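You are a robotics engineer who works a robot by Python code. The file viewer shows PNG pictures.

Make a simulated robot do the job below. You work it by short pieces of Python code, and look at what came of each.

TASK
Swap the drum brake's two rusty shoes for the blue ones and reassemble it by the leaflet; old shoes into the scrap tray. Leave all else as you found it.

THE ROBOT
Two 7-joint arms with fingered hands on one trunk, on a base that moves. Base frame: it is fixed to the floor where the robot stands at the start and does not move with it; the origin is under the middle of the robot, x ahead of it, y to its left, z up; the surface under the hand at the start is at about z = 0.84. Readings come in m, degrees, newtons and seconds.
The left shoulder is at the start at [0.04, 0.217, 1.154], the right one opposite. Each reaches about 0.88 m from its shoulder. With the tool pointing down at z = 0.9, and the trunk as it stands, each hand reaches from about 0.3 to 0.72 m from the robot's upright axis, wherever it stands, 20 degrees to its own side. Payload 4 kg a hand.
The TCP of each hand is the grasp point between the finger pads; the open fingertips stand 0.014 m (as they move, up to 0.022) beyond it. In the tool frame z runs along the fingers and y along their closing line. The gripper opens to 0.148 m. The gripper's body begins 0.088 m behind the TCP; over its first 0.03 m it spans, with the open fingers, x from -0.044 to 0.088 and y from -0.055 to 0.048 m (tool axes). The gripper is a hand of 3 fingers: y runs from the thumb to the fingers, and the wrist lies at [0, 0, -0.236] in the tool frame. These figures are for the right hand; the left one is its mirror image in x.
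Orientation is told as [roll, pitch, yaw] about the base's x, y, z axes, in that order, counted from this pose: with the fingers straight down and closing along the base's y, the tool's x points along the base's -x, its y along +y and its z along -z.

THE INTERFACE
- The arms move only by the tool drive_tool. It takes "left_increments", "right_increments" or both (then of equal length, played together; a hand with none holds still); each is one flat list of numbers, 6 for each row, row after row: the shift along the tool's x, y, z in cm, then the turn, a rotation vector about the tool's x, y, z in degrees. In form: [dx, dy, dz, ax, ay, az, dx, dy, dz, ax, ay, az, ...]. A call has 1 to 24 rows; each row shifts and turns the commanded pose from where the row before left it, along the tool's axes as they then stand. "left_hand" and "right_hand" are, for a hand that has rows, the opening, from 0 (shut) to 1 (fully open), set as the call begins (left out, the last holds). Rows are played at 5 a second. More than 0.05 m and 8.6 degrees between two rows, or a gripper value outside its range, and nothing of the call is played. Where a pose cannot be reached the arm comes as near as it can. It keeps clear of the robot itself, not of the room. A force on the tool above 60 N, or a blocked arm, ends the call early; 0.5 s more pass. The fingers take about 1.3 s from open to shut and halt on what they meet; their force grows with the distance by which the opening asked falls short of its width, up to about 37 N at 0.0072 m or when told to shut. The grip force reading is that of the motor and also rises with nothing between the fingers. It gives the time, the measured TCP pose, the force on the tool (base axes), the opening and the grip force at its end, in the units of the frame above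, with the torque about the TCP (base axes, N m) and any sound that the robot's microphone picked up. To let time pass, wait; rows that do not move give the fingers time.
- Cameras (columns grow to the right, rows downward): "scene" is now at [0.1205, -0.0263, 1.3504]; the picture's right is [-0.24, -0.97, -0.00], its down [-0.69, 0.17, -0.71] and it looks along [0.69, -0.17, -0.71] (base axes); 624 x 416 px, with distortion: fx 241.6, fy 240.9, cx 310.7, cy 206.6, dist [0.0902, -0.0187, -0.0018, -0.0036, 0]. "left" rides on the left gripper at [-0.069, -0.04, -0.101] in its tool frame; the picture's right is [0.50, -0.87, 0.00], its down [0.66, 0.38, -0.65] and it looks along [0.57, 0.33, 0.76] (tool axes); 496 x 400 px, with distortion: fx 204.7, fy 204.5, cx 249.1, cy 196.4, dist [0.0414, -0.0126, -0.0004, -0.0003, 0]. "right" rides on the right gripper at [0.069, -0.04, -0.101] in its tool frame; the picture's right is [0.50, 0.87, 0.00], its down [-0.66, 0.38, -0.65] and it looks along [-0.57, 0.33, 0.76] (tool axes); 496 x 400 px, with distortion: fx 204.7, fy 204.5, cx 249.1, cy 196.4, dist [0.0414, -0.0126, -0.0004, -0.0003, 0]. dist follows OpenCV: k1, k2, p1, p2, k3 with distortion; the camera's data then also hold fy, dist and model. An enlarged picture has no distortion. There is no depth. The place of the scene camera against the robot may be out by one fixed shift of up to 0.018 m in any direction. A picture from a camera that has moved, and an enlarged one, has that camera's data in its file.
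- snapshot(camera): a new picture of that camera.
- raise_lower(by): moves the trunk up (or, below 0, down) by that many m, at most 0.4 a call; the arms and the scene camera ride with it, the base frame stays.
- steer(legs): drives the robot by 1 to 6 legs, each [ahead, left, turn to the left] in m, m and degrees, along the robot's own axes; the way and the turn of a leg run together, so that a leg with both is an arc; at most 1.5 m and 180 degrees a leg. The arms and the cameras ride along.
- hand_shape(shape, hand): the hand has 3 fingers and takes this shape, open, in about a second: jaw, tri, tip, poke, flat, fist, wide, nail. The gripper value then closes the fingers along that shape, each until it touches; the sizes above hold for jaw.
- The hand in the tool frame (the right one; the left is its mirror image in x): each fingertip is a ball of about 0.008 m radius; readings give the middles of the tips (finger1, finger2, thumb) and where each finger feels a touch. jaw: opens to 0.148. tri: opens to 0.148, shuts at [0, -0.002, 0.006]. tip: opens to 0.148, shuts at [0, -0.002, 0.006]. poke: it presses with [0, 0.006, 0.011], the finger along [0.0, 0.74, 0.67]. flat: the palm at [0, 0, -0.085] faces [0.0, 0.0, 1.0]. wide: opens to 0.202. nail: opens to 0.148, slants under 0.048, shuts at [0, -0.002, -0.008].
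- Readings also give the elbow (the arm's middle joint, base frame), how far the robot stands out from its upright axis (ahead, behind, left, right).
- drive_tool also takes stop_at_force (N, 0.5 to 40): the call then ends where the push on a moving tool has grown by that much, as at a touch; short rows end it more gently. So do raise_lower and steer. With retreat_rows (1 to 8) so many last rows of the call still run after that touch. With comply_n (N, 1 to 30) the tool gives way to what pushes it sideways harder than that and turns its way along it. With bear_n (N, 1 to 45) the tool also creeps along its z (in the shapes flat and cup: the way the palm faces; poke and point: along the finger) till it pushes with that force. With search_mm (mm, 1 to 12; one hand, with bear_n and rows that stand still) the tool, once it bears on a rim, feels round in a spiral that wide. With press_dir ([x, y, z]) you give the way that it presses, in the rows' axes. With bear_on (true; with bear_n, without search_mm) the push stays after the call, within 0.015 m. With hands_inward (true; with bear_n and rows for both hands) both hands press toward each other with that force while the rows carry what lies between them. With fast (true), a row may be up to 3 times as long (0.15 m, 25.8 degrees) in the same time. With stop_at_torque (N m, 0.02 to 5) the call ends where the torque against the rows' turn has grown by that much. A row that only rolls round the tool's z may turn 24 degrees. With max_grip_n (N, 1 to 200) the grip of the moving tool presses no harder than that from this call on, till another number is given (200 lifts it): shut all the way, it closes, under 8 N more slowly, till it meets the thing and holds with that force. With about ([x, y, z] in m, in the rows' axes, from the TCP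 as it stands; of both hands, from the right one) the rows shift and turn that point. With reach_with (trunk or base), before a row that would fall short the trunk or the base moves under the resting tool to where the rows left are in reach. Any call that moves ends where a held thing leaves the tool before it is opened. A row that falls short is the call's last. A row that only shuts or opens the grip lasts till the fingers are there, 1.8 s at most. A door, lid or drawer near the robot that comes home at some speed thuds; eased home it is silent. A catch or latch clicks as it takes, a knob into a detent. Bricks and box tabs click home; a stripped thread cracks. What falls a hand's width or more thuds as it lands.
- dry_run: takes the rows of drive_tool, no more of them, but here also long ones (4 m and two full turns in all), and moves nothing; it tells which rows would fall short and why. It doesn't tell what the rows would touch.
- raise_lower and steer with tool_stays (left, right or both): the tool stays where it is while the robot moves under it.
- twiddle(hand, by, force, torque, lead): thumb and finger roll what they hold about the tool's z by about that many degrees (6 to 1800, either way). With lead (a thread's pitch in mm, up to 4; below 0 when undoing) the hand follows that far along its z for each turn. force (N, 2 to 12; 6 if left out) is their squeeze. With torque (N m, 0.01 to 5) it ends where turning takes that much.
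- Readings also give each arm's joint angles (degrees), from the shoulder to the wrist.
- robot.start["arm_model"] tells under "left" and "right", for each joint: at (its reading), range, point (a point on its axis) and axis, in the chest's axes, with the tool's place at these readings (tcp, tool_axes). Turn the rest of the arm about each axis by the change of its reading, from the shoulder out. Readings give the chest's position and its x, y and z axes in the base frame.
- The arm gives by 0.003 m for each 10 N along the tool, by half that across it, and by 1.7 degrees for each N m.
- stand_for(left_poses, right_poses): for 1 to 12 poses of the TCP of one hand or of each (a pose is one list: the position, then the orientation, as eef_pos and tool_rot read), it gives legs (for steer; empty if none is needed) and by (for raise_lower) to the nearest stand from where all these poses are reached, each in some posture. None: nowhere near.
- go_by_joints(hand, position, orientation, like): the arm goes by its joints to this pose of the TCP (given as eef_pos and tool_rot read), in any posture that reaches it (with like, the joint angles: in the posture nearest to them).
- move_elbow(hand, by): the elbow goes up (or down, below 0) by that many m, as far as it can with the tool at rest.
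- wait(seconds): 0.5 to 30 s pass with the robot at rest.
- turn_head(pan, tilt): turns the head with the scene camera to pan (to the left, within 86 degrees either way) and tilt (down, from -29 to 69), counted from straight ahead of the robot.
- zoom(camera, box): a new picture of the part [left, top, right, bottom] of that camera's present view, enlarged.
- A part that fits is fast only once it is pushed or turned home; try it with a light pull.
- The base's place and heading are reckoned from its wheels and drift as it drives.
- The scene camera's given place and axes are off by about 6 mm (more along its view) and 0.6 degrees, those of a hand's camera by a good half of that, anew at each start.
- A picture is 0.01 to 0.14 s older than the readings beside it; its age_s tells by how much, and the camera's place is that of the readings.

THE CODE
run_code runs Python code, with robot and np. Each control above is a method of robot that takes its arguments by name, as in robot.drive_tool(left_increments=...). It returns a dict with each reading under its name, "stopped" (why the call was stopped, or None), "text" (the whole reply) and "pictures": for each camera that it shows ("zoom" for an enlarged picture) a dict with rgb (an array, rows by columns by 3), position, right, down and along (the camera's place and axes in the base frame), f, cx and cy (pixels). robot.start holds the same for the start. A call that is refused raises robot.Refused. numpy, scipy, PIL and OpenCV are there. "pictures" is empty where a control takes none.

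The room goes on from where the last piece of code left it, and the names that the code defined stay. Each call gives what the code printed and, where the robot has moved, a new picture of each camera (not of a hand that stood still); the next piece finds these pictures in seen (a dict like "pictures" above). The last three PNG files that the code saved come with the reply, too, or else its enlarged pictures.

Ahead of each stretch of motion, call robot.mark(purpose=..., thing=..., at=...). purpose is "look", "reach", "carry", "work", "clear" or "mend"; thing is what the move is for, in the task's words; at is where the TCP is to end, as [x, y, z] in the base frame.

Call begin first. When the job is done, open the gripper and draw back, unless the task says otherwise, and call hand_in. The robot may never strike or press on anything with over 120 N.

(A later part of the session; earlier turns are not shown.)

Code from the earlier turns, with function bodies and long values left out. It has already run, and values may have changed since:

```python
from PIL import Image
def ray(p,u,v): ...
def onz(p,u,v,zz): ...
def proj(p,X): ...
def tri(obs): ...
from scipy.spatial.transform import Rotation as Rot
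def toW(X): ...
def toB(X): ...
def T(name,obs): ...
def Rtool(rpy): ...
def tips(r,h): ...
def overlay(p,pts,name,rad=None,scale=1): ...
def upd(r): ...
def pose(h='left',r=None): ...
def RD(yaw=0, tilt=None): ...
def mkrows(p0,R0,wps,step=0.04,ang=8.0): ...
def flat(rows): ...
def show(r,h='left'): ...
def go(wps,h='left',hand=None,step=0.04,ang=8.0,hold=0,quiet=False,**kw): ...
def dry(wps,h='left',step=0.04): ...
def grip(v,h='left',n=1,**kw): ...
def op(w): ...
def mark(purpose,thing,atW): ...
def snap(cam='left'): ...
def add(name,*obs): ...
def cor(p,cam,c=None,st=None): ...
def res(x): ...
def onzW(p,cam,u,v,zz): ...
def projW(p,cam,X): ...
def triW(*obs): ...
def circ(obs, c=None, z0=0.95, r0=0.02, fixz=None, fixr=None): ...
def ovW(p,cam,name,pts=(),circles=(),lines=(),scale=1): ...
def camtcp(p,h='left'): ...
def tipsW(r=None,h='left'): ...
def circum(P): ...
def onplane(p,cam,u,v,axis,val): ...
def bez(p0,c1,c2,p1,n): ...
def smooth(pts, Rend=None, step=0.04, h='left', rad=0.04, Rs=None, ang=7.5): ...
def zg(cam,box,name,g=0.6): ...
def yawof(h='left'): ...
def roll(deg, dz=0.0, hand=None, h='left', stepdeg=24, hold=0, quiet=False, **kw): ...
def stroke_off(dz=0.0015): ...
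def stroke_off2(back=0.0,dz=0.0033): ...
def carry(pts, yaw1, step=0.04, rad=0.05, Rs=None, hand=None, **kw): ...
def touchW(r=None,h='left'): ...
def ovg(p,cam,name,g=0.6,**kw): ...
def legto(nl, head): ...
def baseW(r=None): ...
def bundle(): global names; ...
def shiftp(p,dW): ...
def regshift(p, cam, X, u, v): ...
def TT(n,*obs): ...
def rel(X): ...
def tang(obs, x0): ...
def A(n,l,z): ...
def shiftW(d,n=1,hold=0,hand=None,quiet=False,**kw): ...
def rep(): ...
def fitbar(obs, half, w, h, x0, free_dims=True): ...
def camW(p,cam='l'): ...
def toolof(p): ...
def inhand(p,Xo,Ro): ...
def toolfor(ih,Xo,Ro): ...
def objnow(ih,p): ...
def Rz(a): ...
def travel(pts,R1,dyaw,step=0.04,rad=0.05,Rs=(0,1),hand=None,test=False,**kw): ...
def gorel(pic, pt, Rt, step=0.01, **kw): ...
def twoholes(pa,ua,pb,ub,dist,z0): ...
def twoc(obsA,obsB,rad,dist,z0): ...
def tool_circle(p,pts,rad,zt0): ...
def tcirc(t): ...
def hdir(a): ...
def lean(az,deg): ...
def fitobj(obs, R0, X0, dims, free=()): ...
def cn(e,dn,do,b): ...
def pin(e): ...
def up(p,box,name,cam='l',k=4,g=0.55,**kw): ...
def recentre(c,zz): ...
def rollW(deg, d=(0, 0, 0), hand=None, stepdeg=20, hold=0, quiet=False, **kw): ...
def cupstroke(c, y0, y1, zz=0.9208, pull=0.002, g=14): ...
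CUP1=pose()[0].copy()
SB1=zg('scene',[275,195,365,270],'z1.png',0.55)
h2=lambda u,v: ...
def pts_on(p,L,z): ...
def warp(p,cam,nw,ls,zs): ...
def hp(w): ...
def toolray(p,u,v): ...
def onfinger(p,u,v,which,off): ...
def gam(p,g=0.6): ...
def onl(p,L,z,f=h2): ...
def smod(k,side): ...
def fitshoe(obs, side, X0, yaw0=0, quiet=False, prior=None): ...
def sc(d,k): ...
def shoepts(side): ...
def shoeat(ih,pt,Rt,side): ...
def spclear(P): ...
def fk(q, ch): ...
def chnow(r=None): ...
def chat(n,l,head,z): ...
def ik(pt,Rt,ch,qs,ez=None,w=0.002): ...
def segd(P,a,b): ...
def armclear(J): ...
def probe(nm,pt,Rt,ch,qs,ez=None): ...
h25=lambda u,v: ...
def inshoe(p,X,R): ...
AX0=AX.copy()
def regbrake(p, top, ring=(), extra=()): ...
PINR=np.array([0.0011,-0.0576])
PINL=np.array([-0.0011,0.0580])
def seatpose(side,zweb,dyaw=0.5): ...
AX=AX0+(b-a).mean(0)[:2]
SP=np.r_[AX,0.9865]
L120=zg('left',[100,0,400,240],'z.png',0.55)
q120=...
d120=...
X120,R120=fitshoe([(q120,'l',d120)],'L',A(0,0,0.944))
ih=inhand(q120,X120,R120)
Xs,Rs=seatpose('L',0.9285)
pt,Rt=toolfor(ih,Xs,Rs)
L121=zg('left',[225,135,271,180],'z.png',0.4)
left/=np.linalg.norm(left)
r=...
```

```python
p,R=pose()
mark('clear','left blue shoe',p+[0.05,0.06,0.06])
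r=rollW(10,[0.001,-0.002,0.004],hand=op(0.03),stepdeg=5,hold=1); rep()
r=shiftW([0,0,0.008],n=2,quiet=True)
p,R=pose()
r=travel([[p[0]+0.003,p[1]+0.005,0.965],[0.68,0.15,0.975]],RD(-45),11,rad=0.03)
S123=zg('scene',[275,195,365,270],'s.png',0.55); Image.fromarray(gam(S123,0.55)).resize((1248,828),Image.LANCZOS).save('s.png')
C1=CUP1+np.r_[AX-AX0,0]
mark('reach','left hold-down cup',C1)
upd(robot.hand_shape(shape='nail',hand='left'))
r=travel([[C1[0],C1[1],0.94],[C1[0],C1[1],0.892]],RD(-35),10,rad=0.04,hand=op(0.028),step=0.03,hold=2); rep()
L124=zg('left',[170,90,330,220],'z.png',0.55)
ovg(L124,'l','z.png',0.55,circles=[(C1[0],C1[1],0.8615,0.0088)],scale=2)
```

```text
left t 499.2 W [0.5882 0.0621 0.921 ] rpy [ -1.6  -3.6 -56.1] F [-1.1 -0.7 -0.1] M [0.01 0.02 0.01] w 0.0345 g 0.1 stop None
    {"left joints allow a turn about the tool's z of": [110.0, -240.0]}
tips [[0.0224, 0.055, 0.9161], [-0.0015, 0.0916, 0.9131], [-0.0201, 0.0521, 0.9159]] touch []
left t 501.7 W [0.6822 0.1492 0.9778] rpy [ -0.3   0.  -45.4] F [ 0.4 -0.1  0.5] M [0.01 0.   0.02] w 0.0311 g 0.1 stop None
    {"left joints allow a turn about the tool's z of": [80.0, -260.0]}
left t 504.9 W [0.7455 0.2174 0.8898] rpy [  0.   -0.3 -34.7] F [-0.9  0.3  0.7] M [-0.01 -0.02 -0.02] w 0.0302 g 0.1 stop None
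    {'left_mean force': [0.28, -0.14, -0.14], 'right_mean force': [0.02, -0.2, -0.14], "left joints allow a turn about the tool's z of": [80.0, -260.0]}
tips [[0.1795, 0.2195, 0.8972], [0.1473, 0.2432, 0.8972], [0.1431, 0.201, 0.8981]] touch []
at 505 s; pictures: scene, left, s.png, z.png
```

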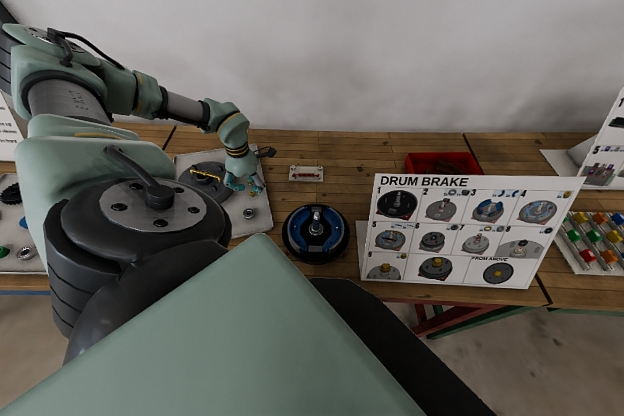

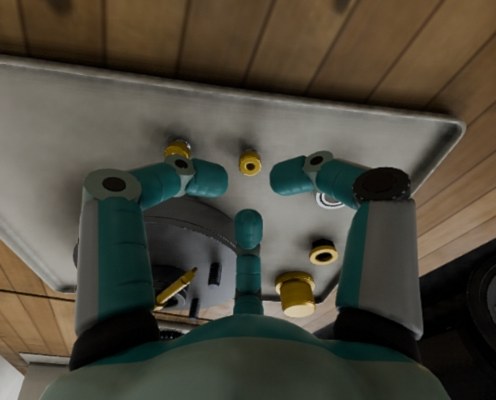

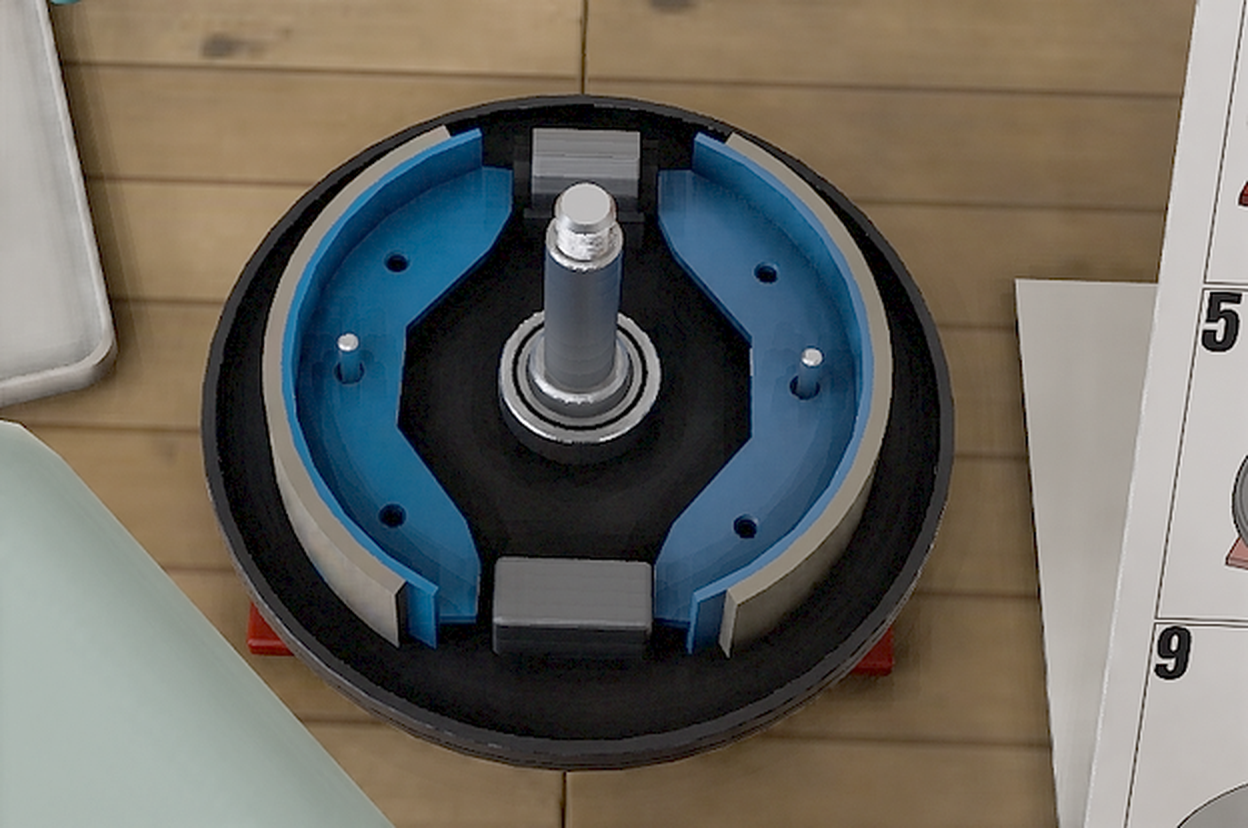

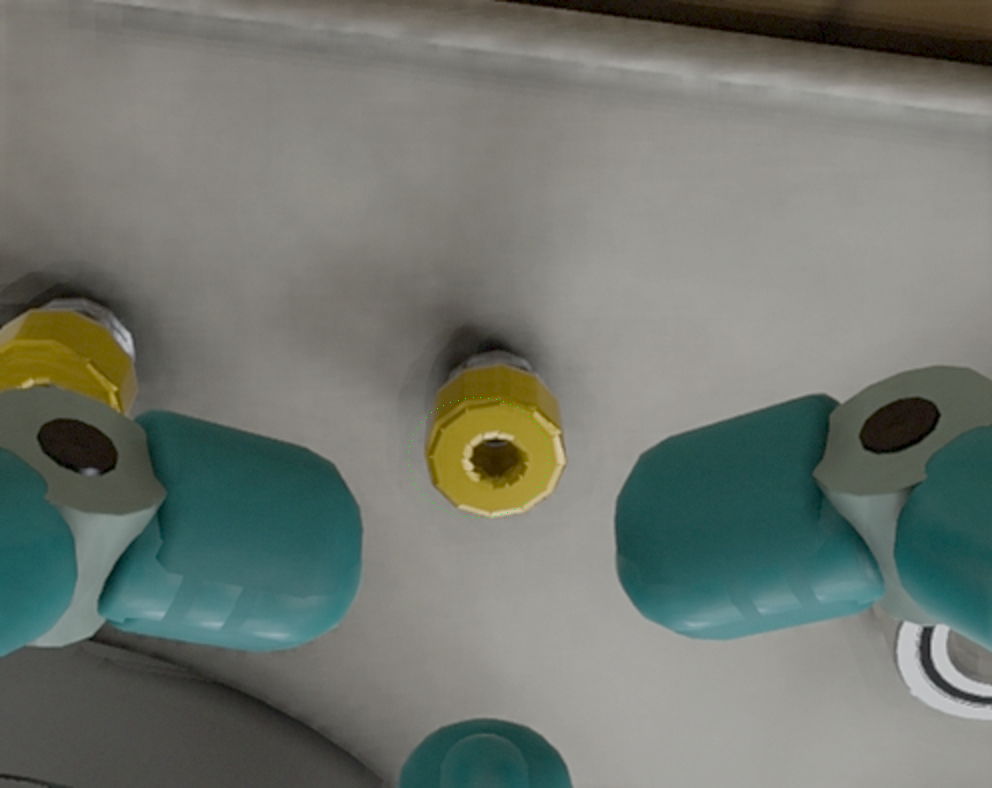

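```python
new=pts_on(S123,[(397,263),(349,372),(392,516),(765,272),(805,386),(745,526)],0.905)
old6=pts_on(SB1,[(445,262),(401,373),(453,516),(820,278),(859,393),(799,532)],0.905)
for nm,Hh in (('old',old6),('new',new)):
    print(nm,'strut',np.linalg.norm(Hh[0]-Hh[3]).round(4),'spring',np.linalg.norm(Hh[2]-Hh[5]).round(4),'mid',np.linalg.norm(Hh[1]-Hh[4]).round(4),'yawL',np.degrees(np.arctan2(*(Hh[0]-Hh[2])[[1,0]])).round(1),'yawR',np.degrees(np.arctan2(*(Hh[3]-Hh[5])[[1,0]])).round(1))
print('ends new',rel(pts_on(S123,[(513,170),(474,621),(660,171),(654,624)],0.905)).tolist(),'boots',rel(pts_on(S123,[(513,170),(657,172)],0.912)).tolist(),'anchor',rel(pts_on(S123,[(494,615),(651,618)],0.907)).tolist())
print('cup',onzW(L124,'l',*h2(496,459),0.8615),toolof(L124)[0])
```

```text
old strut 0.0983 spring 0.0852 mid 0.1167 yawL 6.3 yawR -3.8
new strut 0.0969 spring 0.0873 mid 0.1167 yawL 3.9 yawR -3.5
ends new [[0.0629, 0.0215, 0.905], [-0.0693, 0.0231, 0.905], [0.0648, -0.0182, 0.905], [-0.0677, -0.0203, 0.905]] boots [[0.0581, 0.0211, 0.912], [0.0596, -0.0172, 0.912]] anchor [[-0.0684, 0.0183, 0.907], [-0.0671, -0.0195, 0.907]]
cup [0.7442 0.2154 0.8615] [0.7461 0.2165 0.8899]
at 505 s; pictures: none, as the robot has not moved
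```

```python
c=onzW(L124,'l',*h2(496,459),0.8615); p0,R0_=toolof(L124)
r=gorel(L124,np.array([c[0],c[1],0.872]),RD(-35),step=0.009,hand=op(0.026))
r=shiftW([0,0,0.8595-pose()[0][2]],n=3,stop_at_force=3,hold=1); rep()
r=grip(0.0,n=2,max_grip_n=14); rep()
L125=zg('left',[205,140,295,230],'z.png',0.5)
```

```text
left t 506.1 W [0.7445 0.2147 0.8732] rpy [ -0.1  -0.1 -35.2] F [-0.4 -0.7 -0.3] M [ 0.02 -0.    0.  ] w 0.0257 g 0.0 stop None
    {"left joints allow a turn about the tool's z of": [80.0, -260.0]}
left t 507.6 W [0.7421 0.2171 0.8586] rpy [ -0.1  -0.1 -35.2] F [-0.4  0.   0. ] M [ 0.01 -0.03 -0.03] w 0.0258 g 0.0 stop None
    {"left joints allow a turn about the tool's z of": [80.0, -250.0]}
tips [[0.1745, 0.219, 0.8667], [0.1443, 0.2394, 0.8674], [0.1415, 0.2036, 0.8662]] touch []
left t 509.0 W [0.7424 0.2161 0.86  ] rpy [ -0.1  -0.1 -35.2] F [-0.4 -0.2  0.5] M [-0.05  0.03  0.03] w 0.0107 g 10.7 stop None
    {'left_mean force': [0.0, 0.03, 0.45], 'left_touch': [[-0.0074, 0.0051, -0.0014], [0.0074, 0.0046, -0.0012], [0.0003, -0.0079, -0.0003]], 'right_mean force': [0.04, 0.1, 0.25], "left joints allow a turn about the tool's z of": [80.0, -250.0]}
tips [[0.1688, 0.2186, 0.8685], [0.1489, 0.2329, 0.8675], [0.1464, 0.21, 0.8677]] touch [[0.1632, 0.2201, 0.8614], [0.1508, 0.2282, 0.8612], [0.1494, 0.2139, 0.8603]]
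at 509 s; pictures: scene, left, z.png
```

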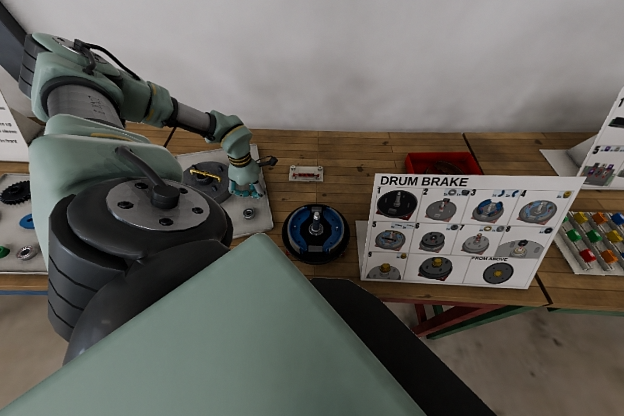

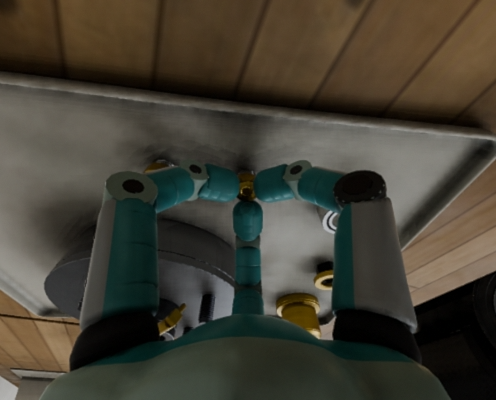

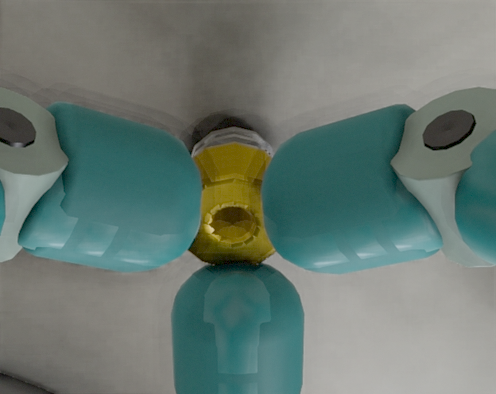

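```python
mark('carry','left hold-down cup',A(*PINL,0.9205))
p,R=pose(); e=hdir(43)
PS=A(*(e[:2]*0.057),0.945)
pts=[[p[0],p[1],0.93],[PS[0]+0.025,PS[1]+0.04,0.962],[PS[0],PS[1],0.955],[PS[0],PS[1],0.942]]
r=travel(pts,RD(-14),21,rad=0.03,step=0.033,hold=1); rep()
L126=zg('left',[110,20,390,240],'z.png',0.5); Image.fromarray(gam(L126,0.5)).resize((1240,985),Image.LANCZOS).save('z.png')
```

```text
left t 512.2 W [0.6299 0.0338 0.9417] rpy [  0.2   0.2 -13.9] F [-0.8  1.3 -0.1] M [-0.    0.03  0.01] w 0.0106 g 13.9 stop None
    {'left_touch': [[-0.0079, 0.005, -0.0006], [0.0068, 0.0049, -0.0006], [-0.0008, -0.0087, 0.0002]], "left joints allow a turn about the tool's z of": [140.0, -210.0]}
tips [[0.0559, 0.0416, 0.9502], [0.0321, 0.0477, 0.9493], [0.0382, 0.0255, 0.9494]] touch [[0.0506, 0.0408, 0.9423], [0.0363, 0.0442, 0.9423], [0.0404, 0.0292, 0.9415]]
at 512 s; pictures: scene, left, z.png
```

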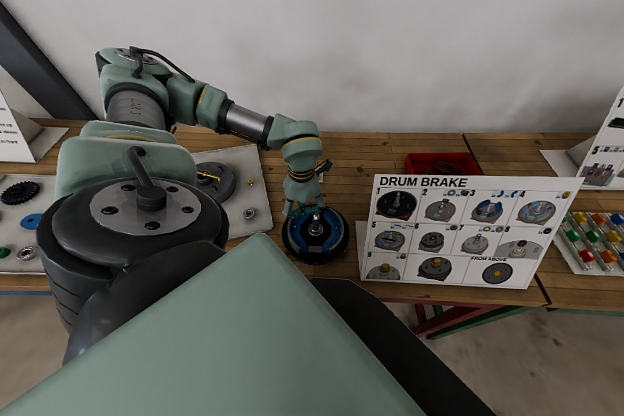

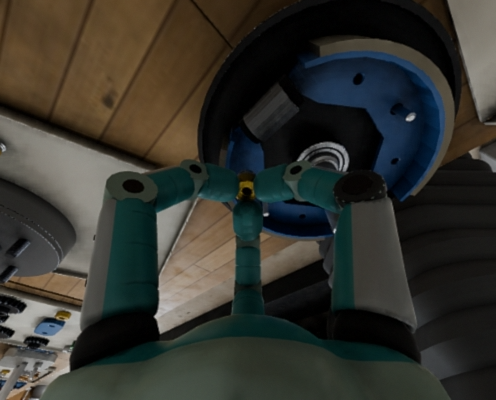

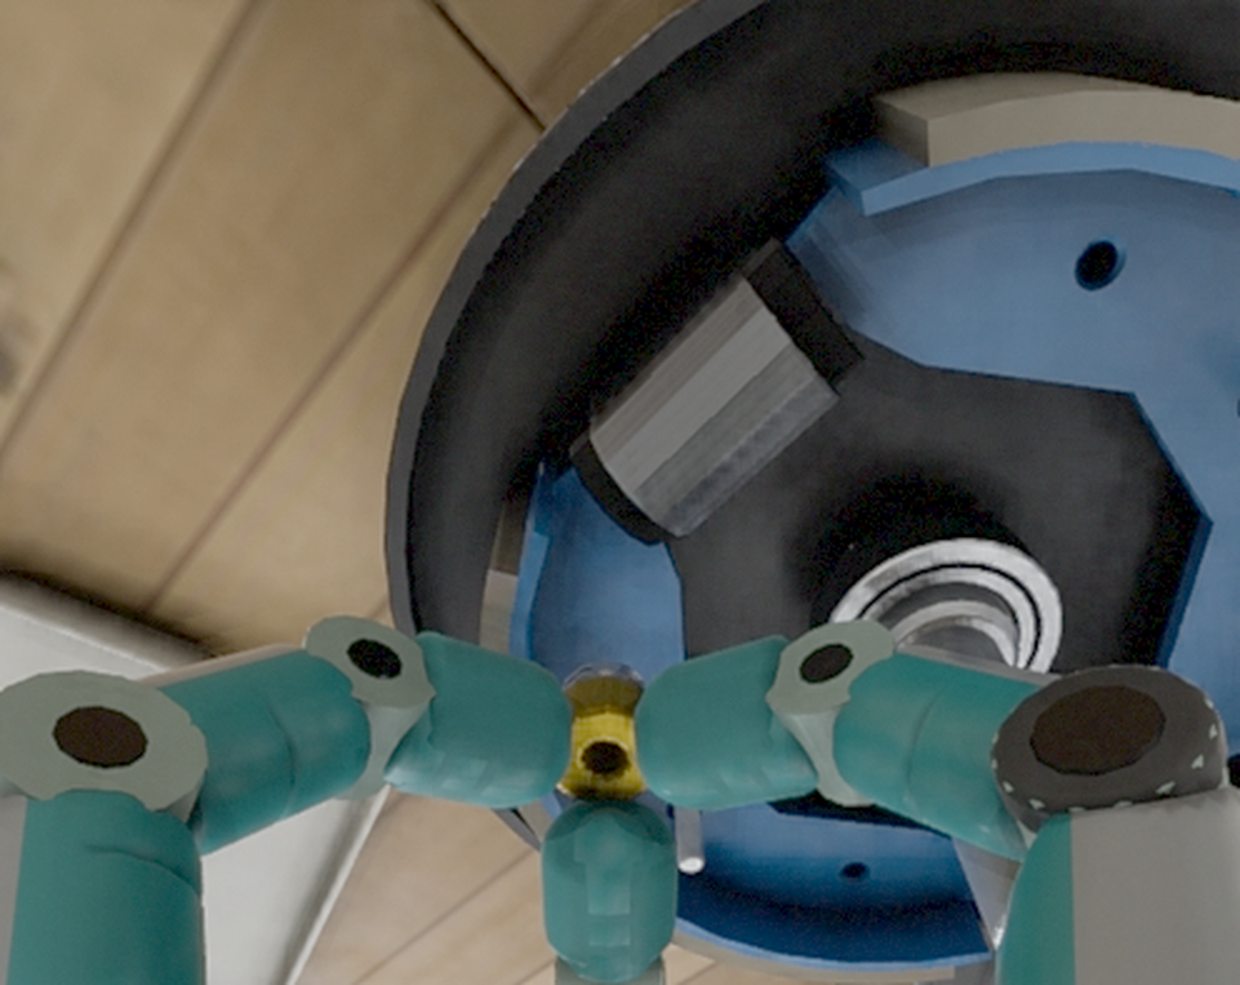

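```python
q=shiftp(L126,regshift(L126,'l',A(*PINL,0.921),*h25(692,864))); p0,_=toolof(q); print(rel(p0),rel(toolof(L126)[0]),rel(onzW(q,'l',*h25(1100,263),0.905)))
mark('work','left blue shoe',A(*(e[:2]*0.063),0.924))
r=shiftW([0,0,0.9243-p0[2]],n=4,stop_at_force=3); rep()
if not r['stopped']:
    rr=np.linalg.norm(rel(p0)[:2]); print(rr)
    r=shiftW(e*(0.0637-rr),n=5,stop_at_force=4,hold=2); rep()
S127=zg('scene',[275,195,365,270],'s.png',0.55); Image.fromarray(gam(S127,0.55)).resize((1248,828),Image.LANCZOS).save('s.png')
```

```text
[0.0414 0.0394 0.9405] [0.0421 0.0386 0.9395] [ 0.0355 -0.0484  0.905 ]
left t 513.5 W [0.6301 0.0346 0.9249] rpy [  0.2   0.2 -13.9] F [ 0.4 -0.7 -0.4] M [-0.01 -0.01 -0.01] w 0.0106 g 13.6 stop None
    {'left_touch': [[-0.0089, 0.0053, -0.0011], [0.0061, 0.0047, -0.0017], [-0.0017, -0.008, -0.001]], "left joints allow a turn about the tool's z of": [150.0, -210.0]}
tips [[0.0561, 0.0424, 0.9334], [0.0323, 0.0485, 0.9325], [0.0384, 0.0263, 0.9326]] touch [[0.0518, 0.0417, 0.926], [0.0371, 0.0447, 0.9266], [0.0416, 0.0305, 0.9259]]
0.057151727882890815
left t 515.0 W [0.6362 0.0375 0.9238] rpy [  0.2   0.2 -13.9] F [-0.6 -0.5  0.3] M [ 0.01  0.   -0.05] w 0.0106 g 13.6 stop None
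    {'left_mean force': [-0.54, -0.16, -0.32], 'left_touch': [[-0.0082, 0.0052, 0.0], [0.0064, 0.0047, -0.0007], [-0.0008, -0.0085, -0.0002]], 'right_mean force': [0.38, 0.17, 0.34], "left joints allow a turn about the tool's z of": [140.0, -210.0]}
tips [[0.0622, 0.0454, 0.9323], [0.0385, 0.0515, 0.9314], [0.0445, 0.0292, 0.9315]] touch [[0.0573, 0.0447, 0.9238], [0.043, 0.0477, 0.9245], [0.0468, 0.0331, 0.924]]
at 515 s; pictures: scene, left, s.png
```

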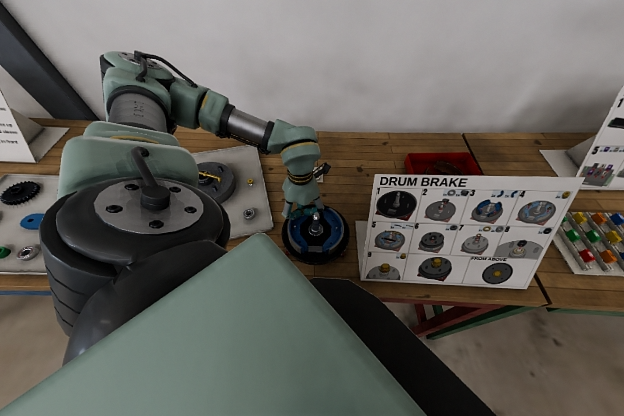

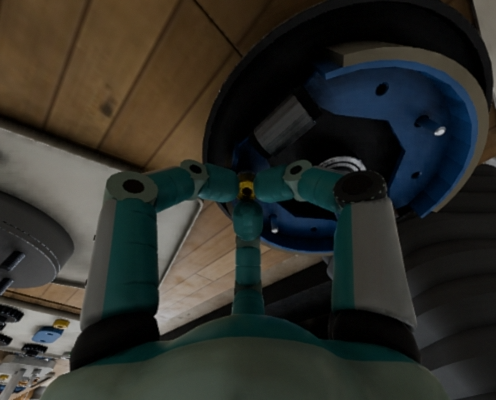

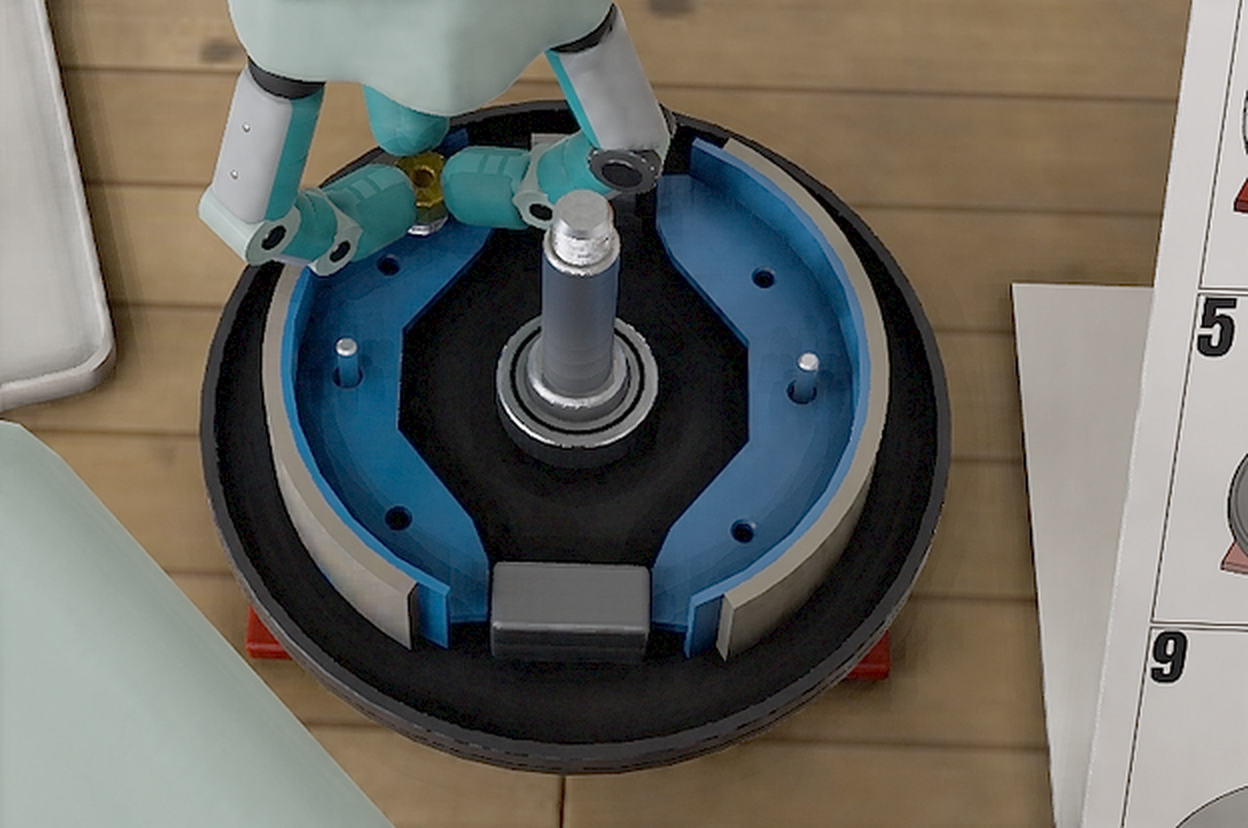

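```python
Hh=pts_on(S127,[(387,264),(346,375),(398,517),(763,278),(802,391),(742,531)],0.905); print('strut',np.linalg.norm(Hh[0]-Hh[3]).round(4),'spring',np.linalg.norm(Hh[2]-Hh[5]).round(4))
mark('carry','left hold-down cup',A(*PINL,0.9205))
p,R=pose(); T0=A(*PINL,0.943)
r=travel([p-e*0.002+[0,0,0.022],[T0[0]+0.008,T0[1]-0.003,0.948],T0],RD(-28),-14,rad=0.012,step=0.018,hold=1); rep()
L128=zg('left',[205,120,295,215],'z.png',0.5); Image.fromarray(gam(L128,0.5)).resize((1240,985),Image.LANCZOS).save('z.png')
S128=zg('scene',[280,200,320,230],'s.png',0.55)
```

```text
strut 0.0993 spring 0.0853
left t 516.8 W [0.599  0.0527 0.9537] rpy [ -1.5   0.4 -21.6] F [-11.1  14.2   4.7] M [-0.67 -0.24 -0.75] w 0.0086 g 14.0 stop stopped in row 6 (left hand): the force on the tool passed its limit at 61 N (the readings are from after the stop); the commanded pose is now the measured one
    {'left_touch': [[-0.0078, 0.0081, 0.0016], [0.0066, 0.0081, 0.0006], [-0.0054, -0.0533, -0.0297]], "left joints allow a turn about the tool's z of": [140.0, -210.0], 'stops so far': '1, the hardest at 61 N', 'stopped in row 6 (left hand)': 'the force on the tool passed its limit at 61 N (the readings are from after the stop); the commanded pose is now the measured one'}
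tips [[0.0262, 0.0598, 0.9602], [0.0026, 0.0688, 0.9602], [0.0072, 0.0476, 0.9636]] touch [[0.021, 0.0614, 0.9518], [0.0076, 0.0667, 0.9529], [-0.0033, 0.0059, 0.9847]]
at 517 s; hardest force stop 61 N; pictures: scene, right, left, z.png, s.png
```

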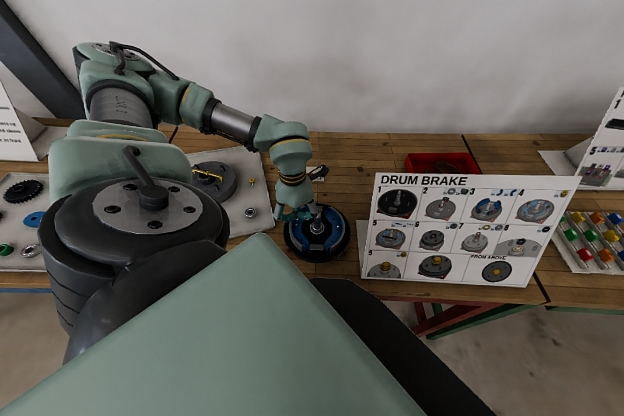

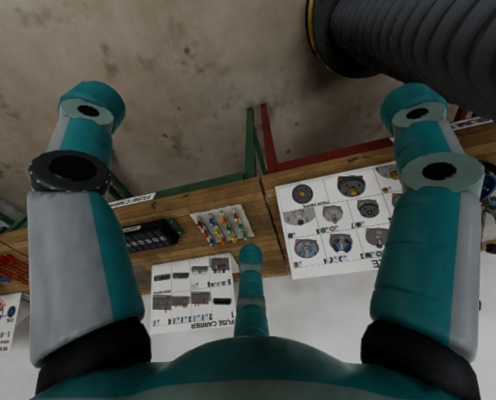

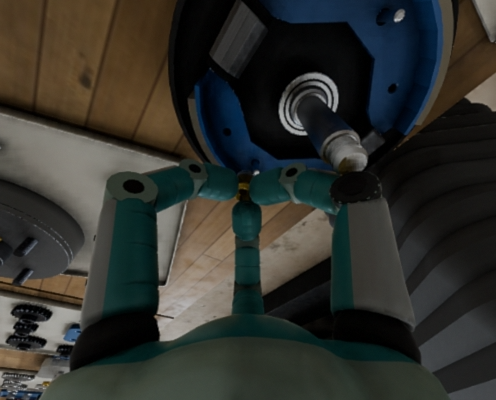

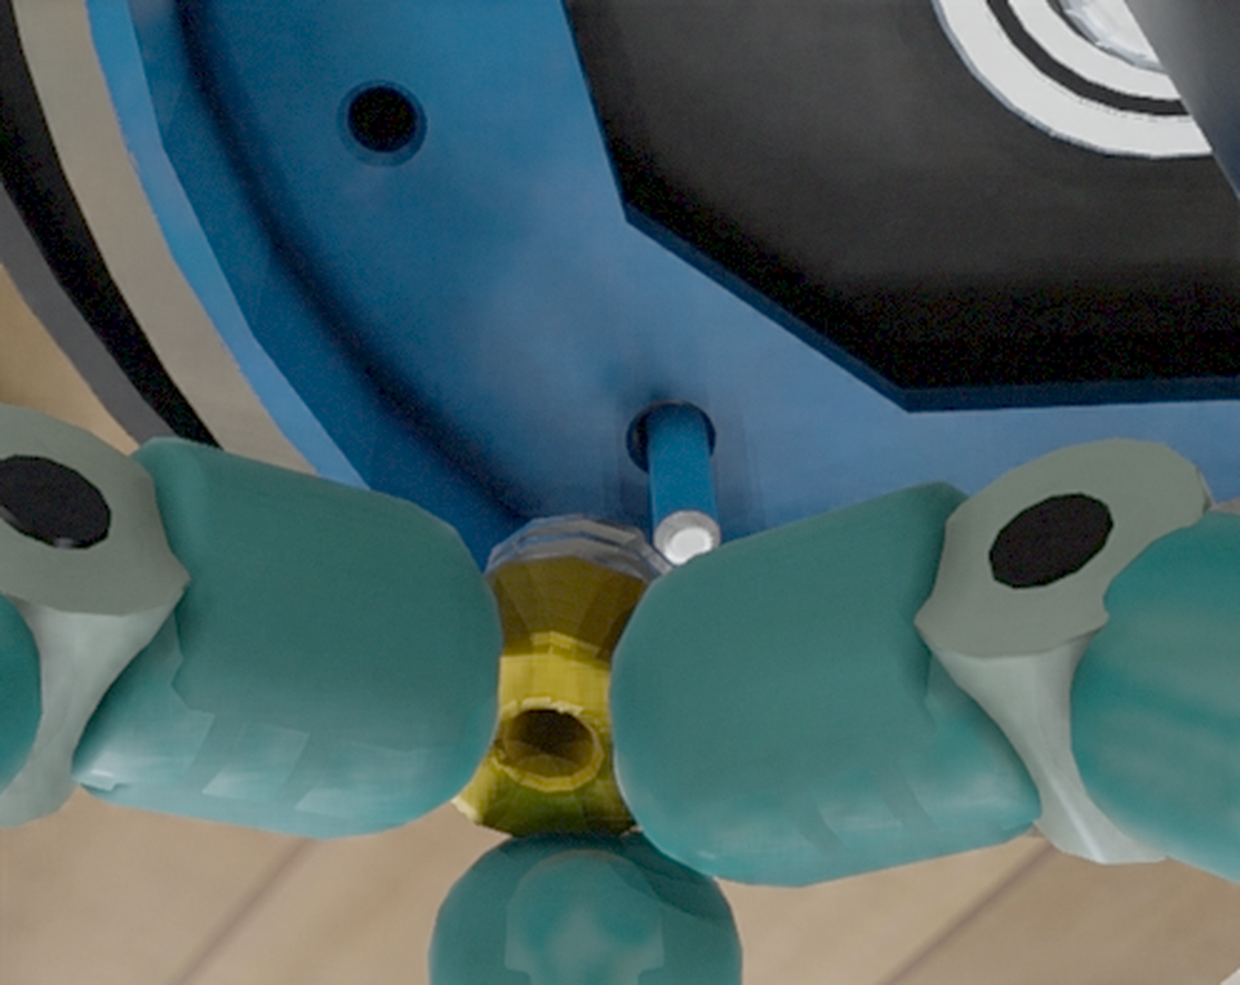

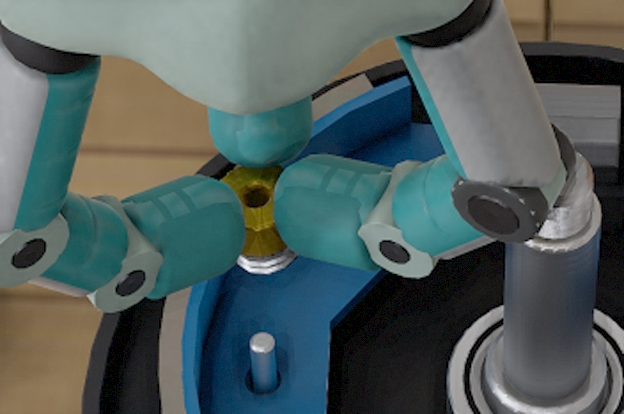

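```python
mark('mend','left hold-down cup',A(*PINL,0.95))
p,R=pose()
r=go([(p+[-0.003,0.004,0.0],RD(-24),0.005),(p+[-0.009,0.003,-0.001],RD(-29),0.007)],hold=2); rep()
L129=zg('left',[205,120,295,215],'z.png',0.5); Image.fromarray(gam(L129,0.5)).resize((1240,985),Image.LANCZOS).save('z.png')
L129b=zg('left',[170,0,470,200],'z2.png',0.5)
S129=zg('scene',[275,195,365,270],'s.png',0.55); ovg(S129,'s','s.png',0.55,pts=[SP,A(*PINR,0.921),A(*PINL,0.921)],scale=2)
```

```text
left t 518.2 W [0.6019 0.0478 0.9512] rpy [  0.   -0.8 -29.9] F [-1.5  4.1  1.5] M [-0.2  -0.04 -0.16] w 0.0086 g 13.9 stop None
    {'left_mean force': [7.14, 6.24, 8.14], 'left_touch': [[-0.0079, 0.0079, 0.0009], [0.0069, 0.008, 0.0], [-0.0008, -0.0059, -0.0028]], 'right_mean force': [-0.18, 0.06, -0.04], "left joints allow a turn about the tool's z of": [130.0, -220.0], 'stops so far': '1, the hardest at 61 N'}
tips [[0.0292, 0.0526, 0.9582], [0.0072, 0.0649, 0.9576], [0.0082, 0.0424, 0.9605]] touch [[0.0246, 0.0548, 0.9504], [0.0118, 0.0622, 0.9511], [0.0115, 0.0464, 0.954]]
at 518 s; pictures: scene, right, left, z.png, z2.png, s.png
```

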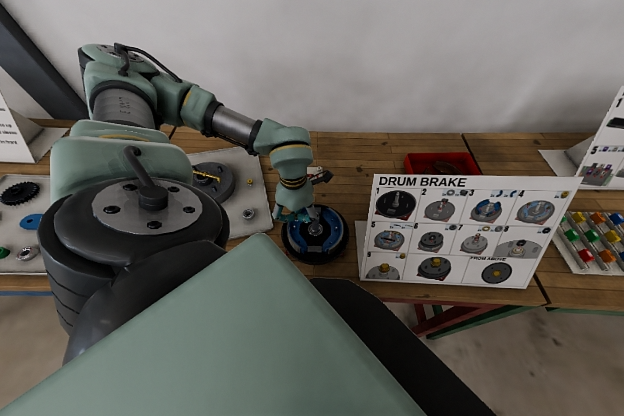

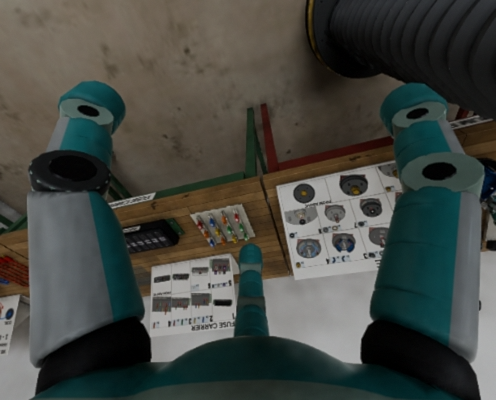

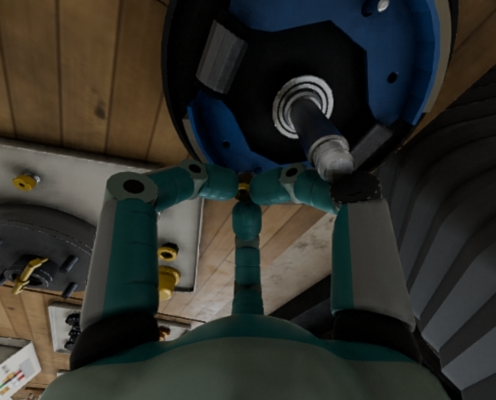

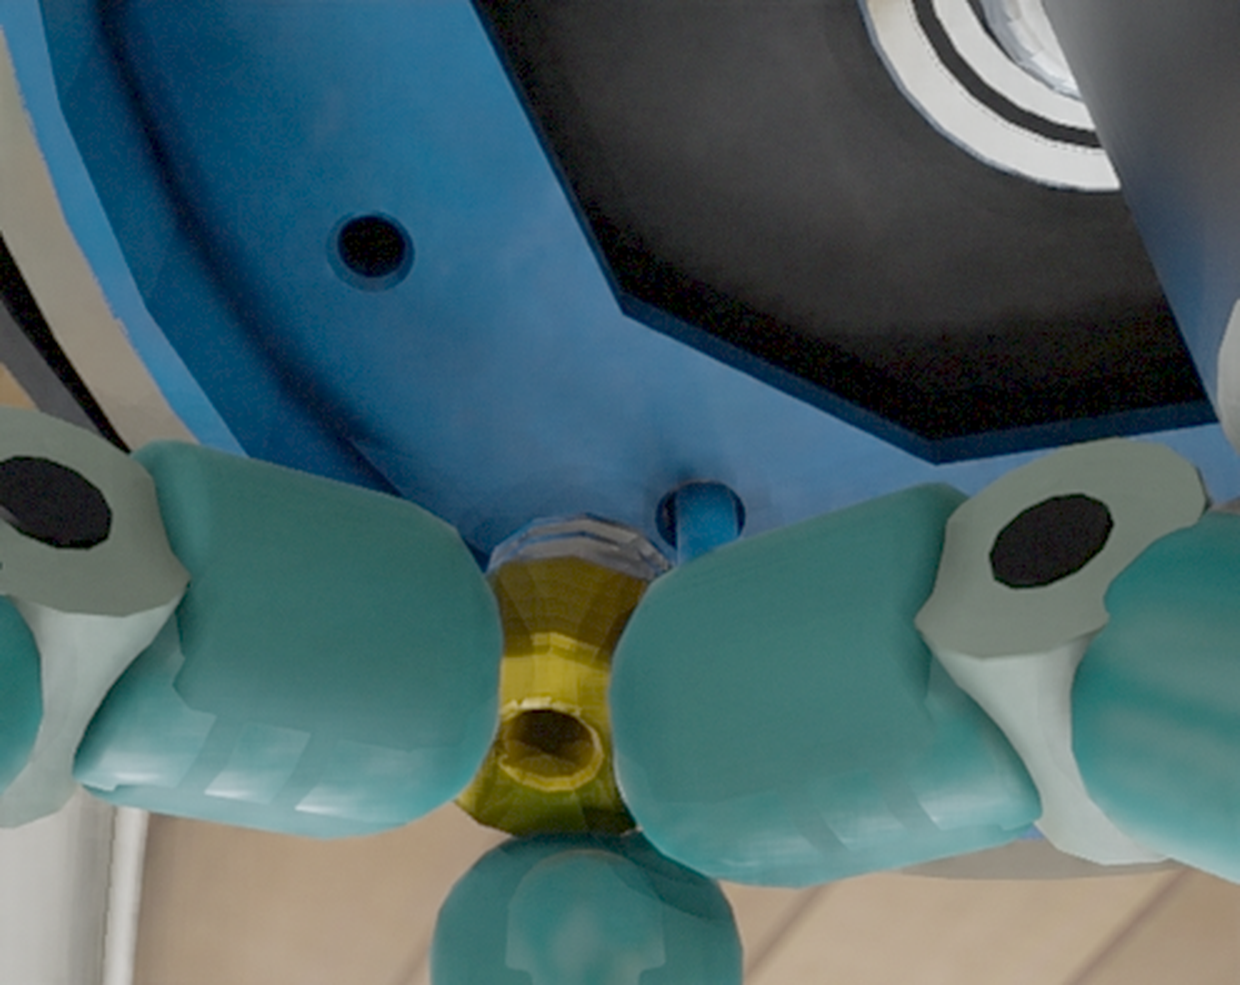

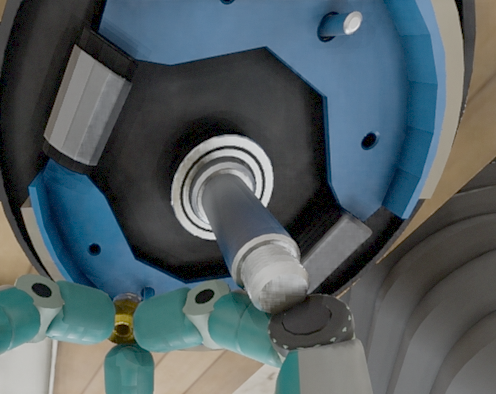

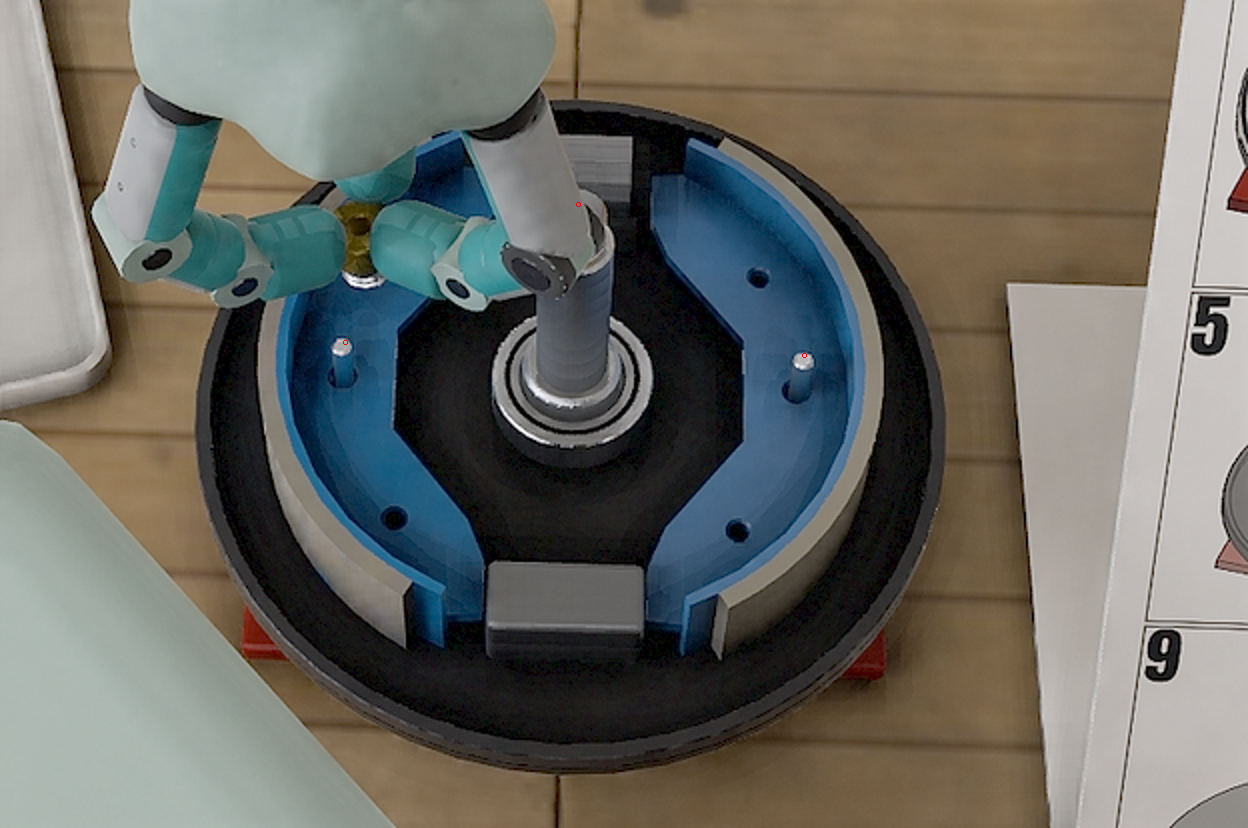

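```python
r=upd(robot.wait(seconds=0.5)); show(r); rep(); print(baseW(),chnow()[0],r['left_joint angles'])
```

```text
left t 518.7 W [0.6033 0.0479 0.9505] rpy [  0.3  -0.8 -30. ] F [-1.8  2.8  1.3] M [-0.14 -0.08 -0.14] w 0.009 g 14.3 stop None
    {'left_mean force': [-1.15, 2.82, 1.54], 'left_touch': [[-0.0077, 0.0068, 0.0011], [0.0072, 0.0071, -0.0004], [-0.0011, -0.0065, -0.0024]], 'right_mean force': [0.07, -0.14, -0.17], 'stops so far': '1, the hardest at 61 N'}
tips [[0.03, 0.0512, 0.9575], [0.0081, 0.0637, 0.9579], [0.0095, 0.0425, 0.9597]] touch [[0.0252, 0.054, 0.9495], [0.0124, 0.0617, 0.9508], [0.0128, 0.0458, 0.9529]]
[  0.1394  -0.0046 -45.    ] [ 0.1412 -0.0051  1.3189] [61.4, 79.6, -89.6, 134.3, -140.5, 88.2, -42.7]
at 519 s; pictures: scene
```

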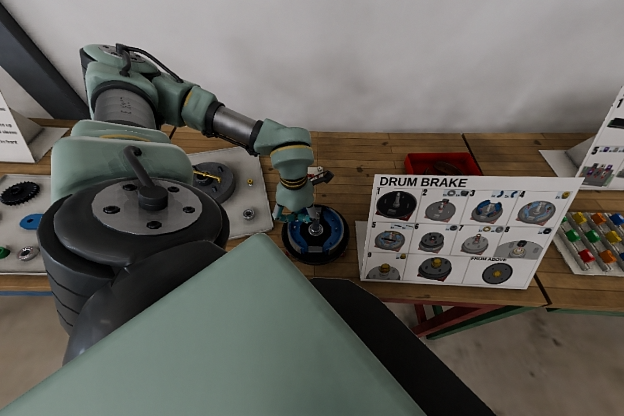

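```python
p,R=pose(); T0=A(*PINL,0.9455)
r=go([(p+[-0.004,0.004,0.0],RD(-32),0.006),(T0,RD(-33),0.007)],hold=1,stop_at_force=10); rep()
L130=zg('left',[205,120,295,215],'z.png',0.5); Image.fromarray(gam(L130,0.5)).resize((1240,985),Image.LANCZOS).save('z.png')
S130=zg('scene',[280,200,320,230],'s.png',0.55); Image.fromarray(gam(S130,0.55)).resize((1248,828),Image.LANCZOS).save('s.png')
```

```text
left t 519.8 W [0.5889 0.0556 0.9443] rpy [  0.1   0.4 -32.4] F [-0.8 -0.1 -0.6] M [-0.01 -0.01  0.01] w 0.009 g 14.2 stop None
    {'left_touch': [[-0.0082, 0.0066, 0.0012], [0.0069, 0.0069, 0.0001], [-0.0014, -0.0053, -0.0012]], "left joints allow a turn about the tool's z of": [130.0, -220.0], 'stops so far': '1, the hardest at 61 N'}
tips [[0.0157, 0.0582, 0.951], [-0.0056, 0.0716, 0.9519], [-0.0052, 0.0503, 0.9536]] touch [[0.0111, 0.0609, 0.9431], [-0.0014, 0.0692, 0.9443], [-0.001, 0.0544, 0.9455]]
at 520 s; pictures: scene, left, z.png, s.png
```

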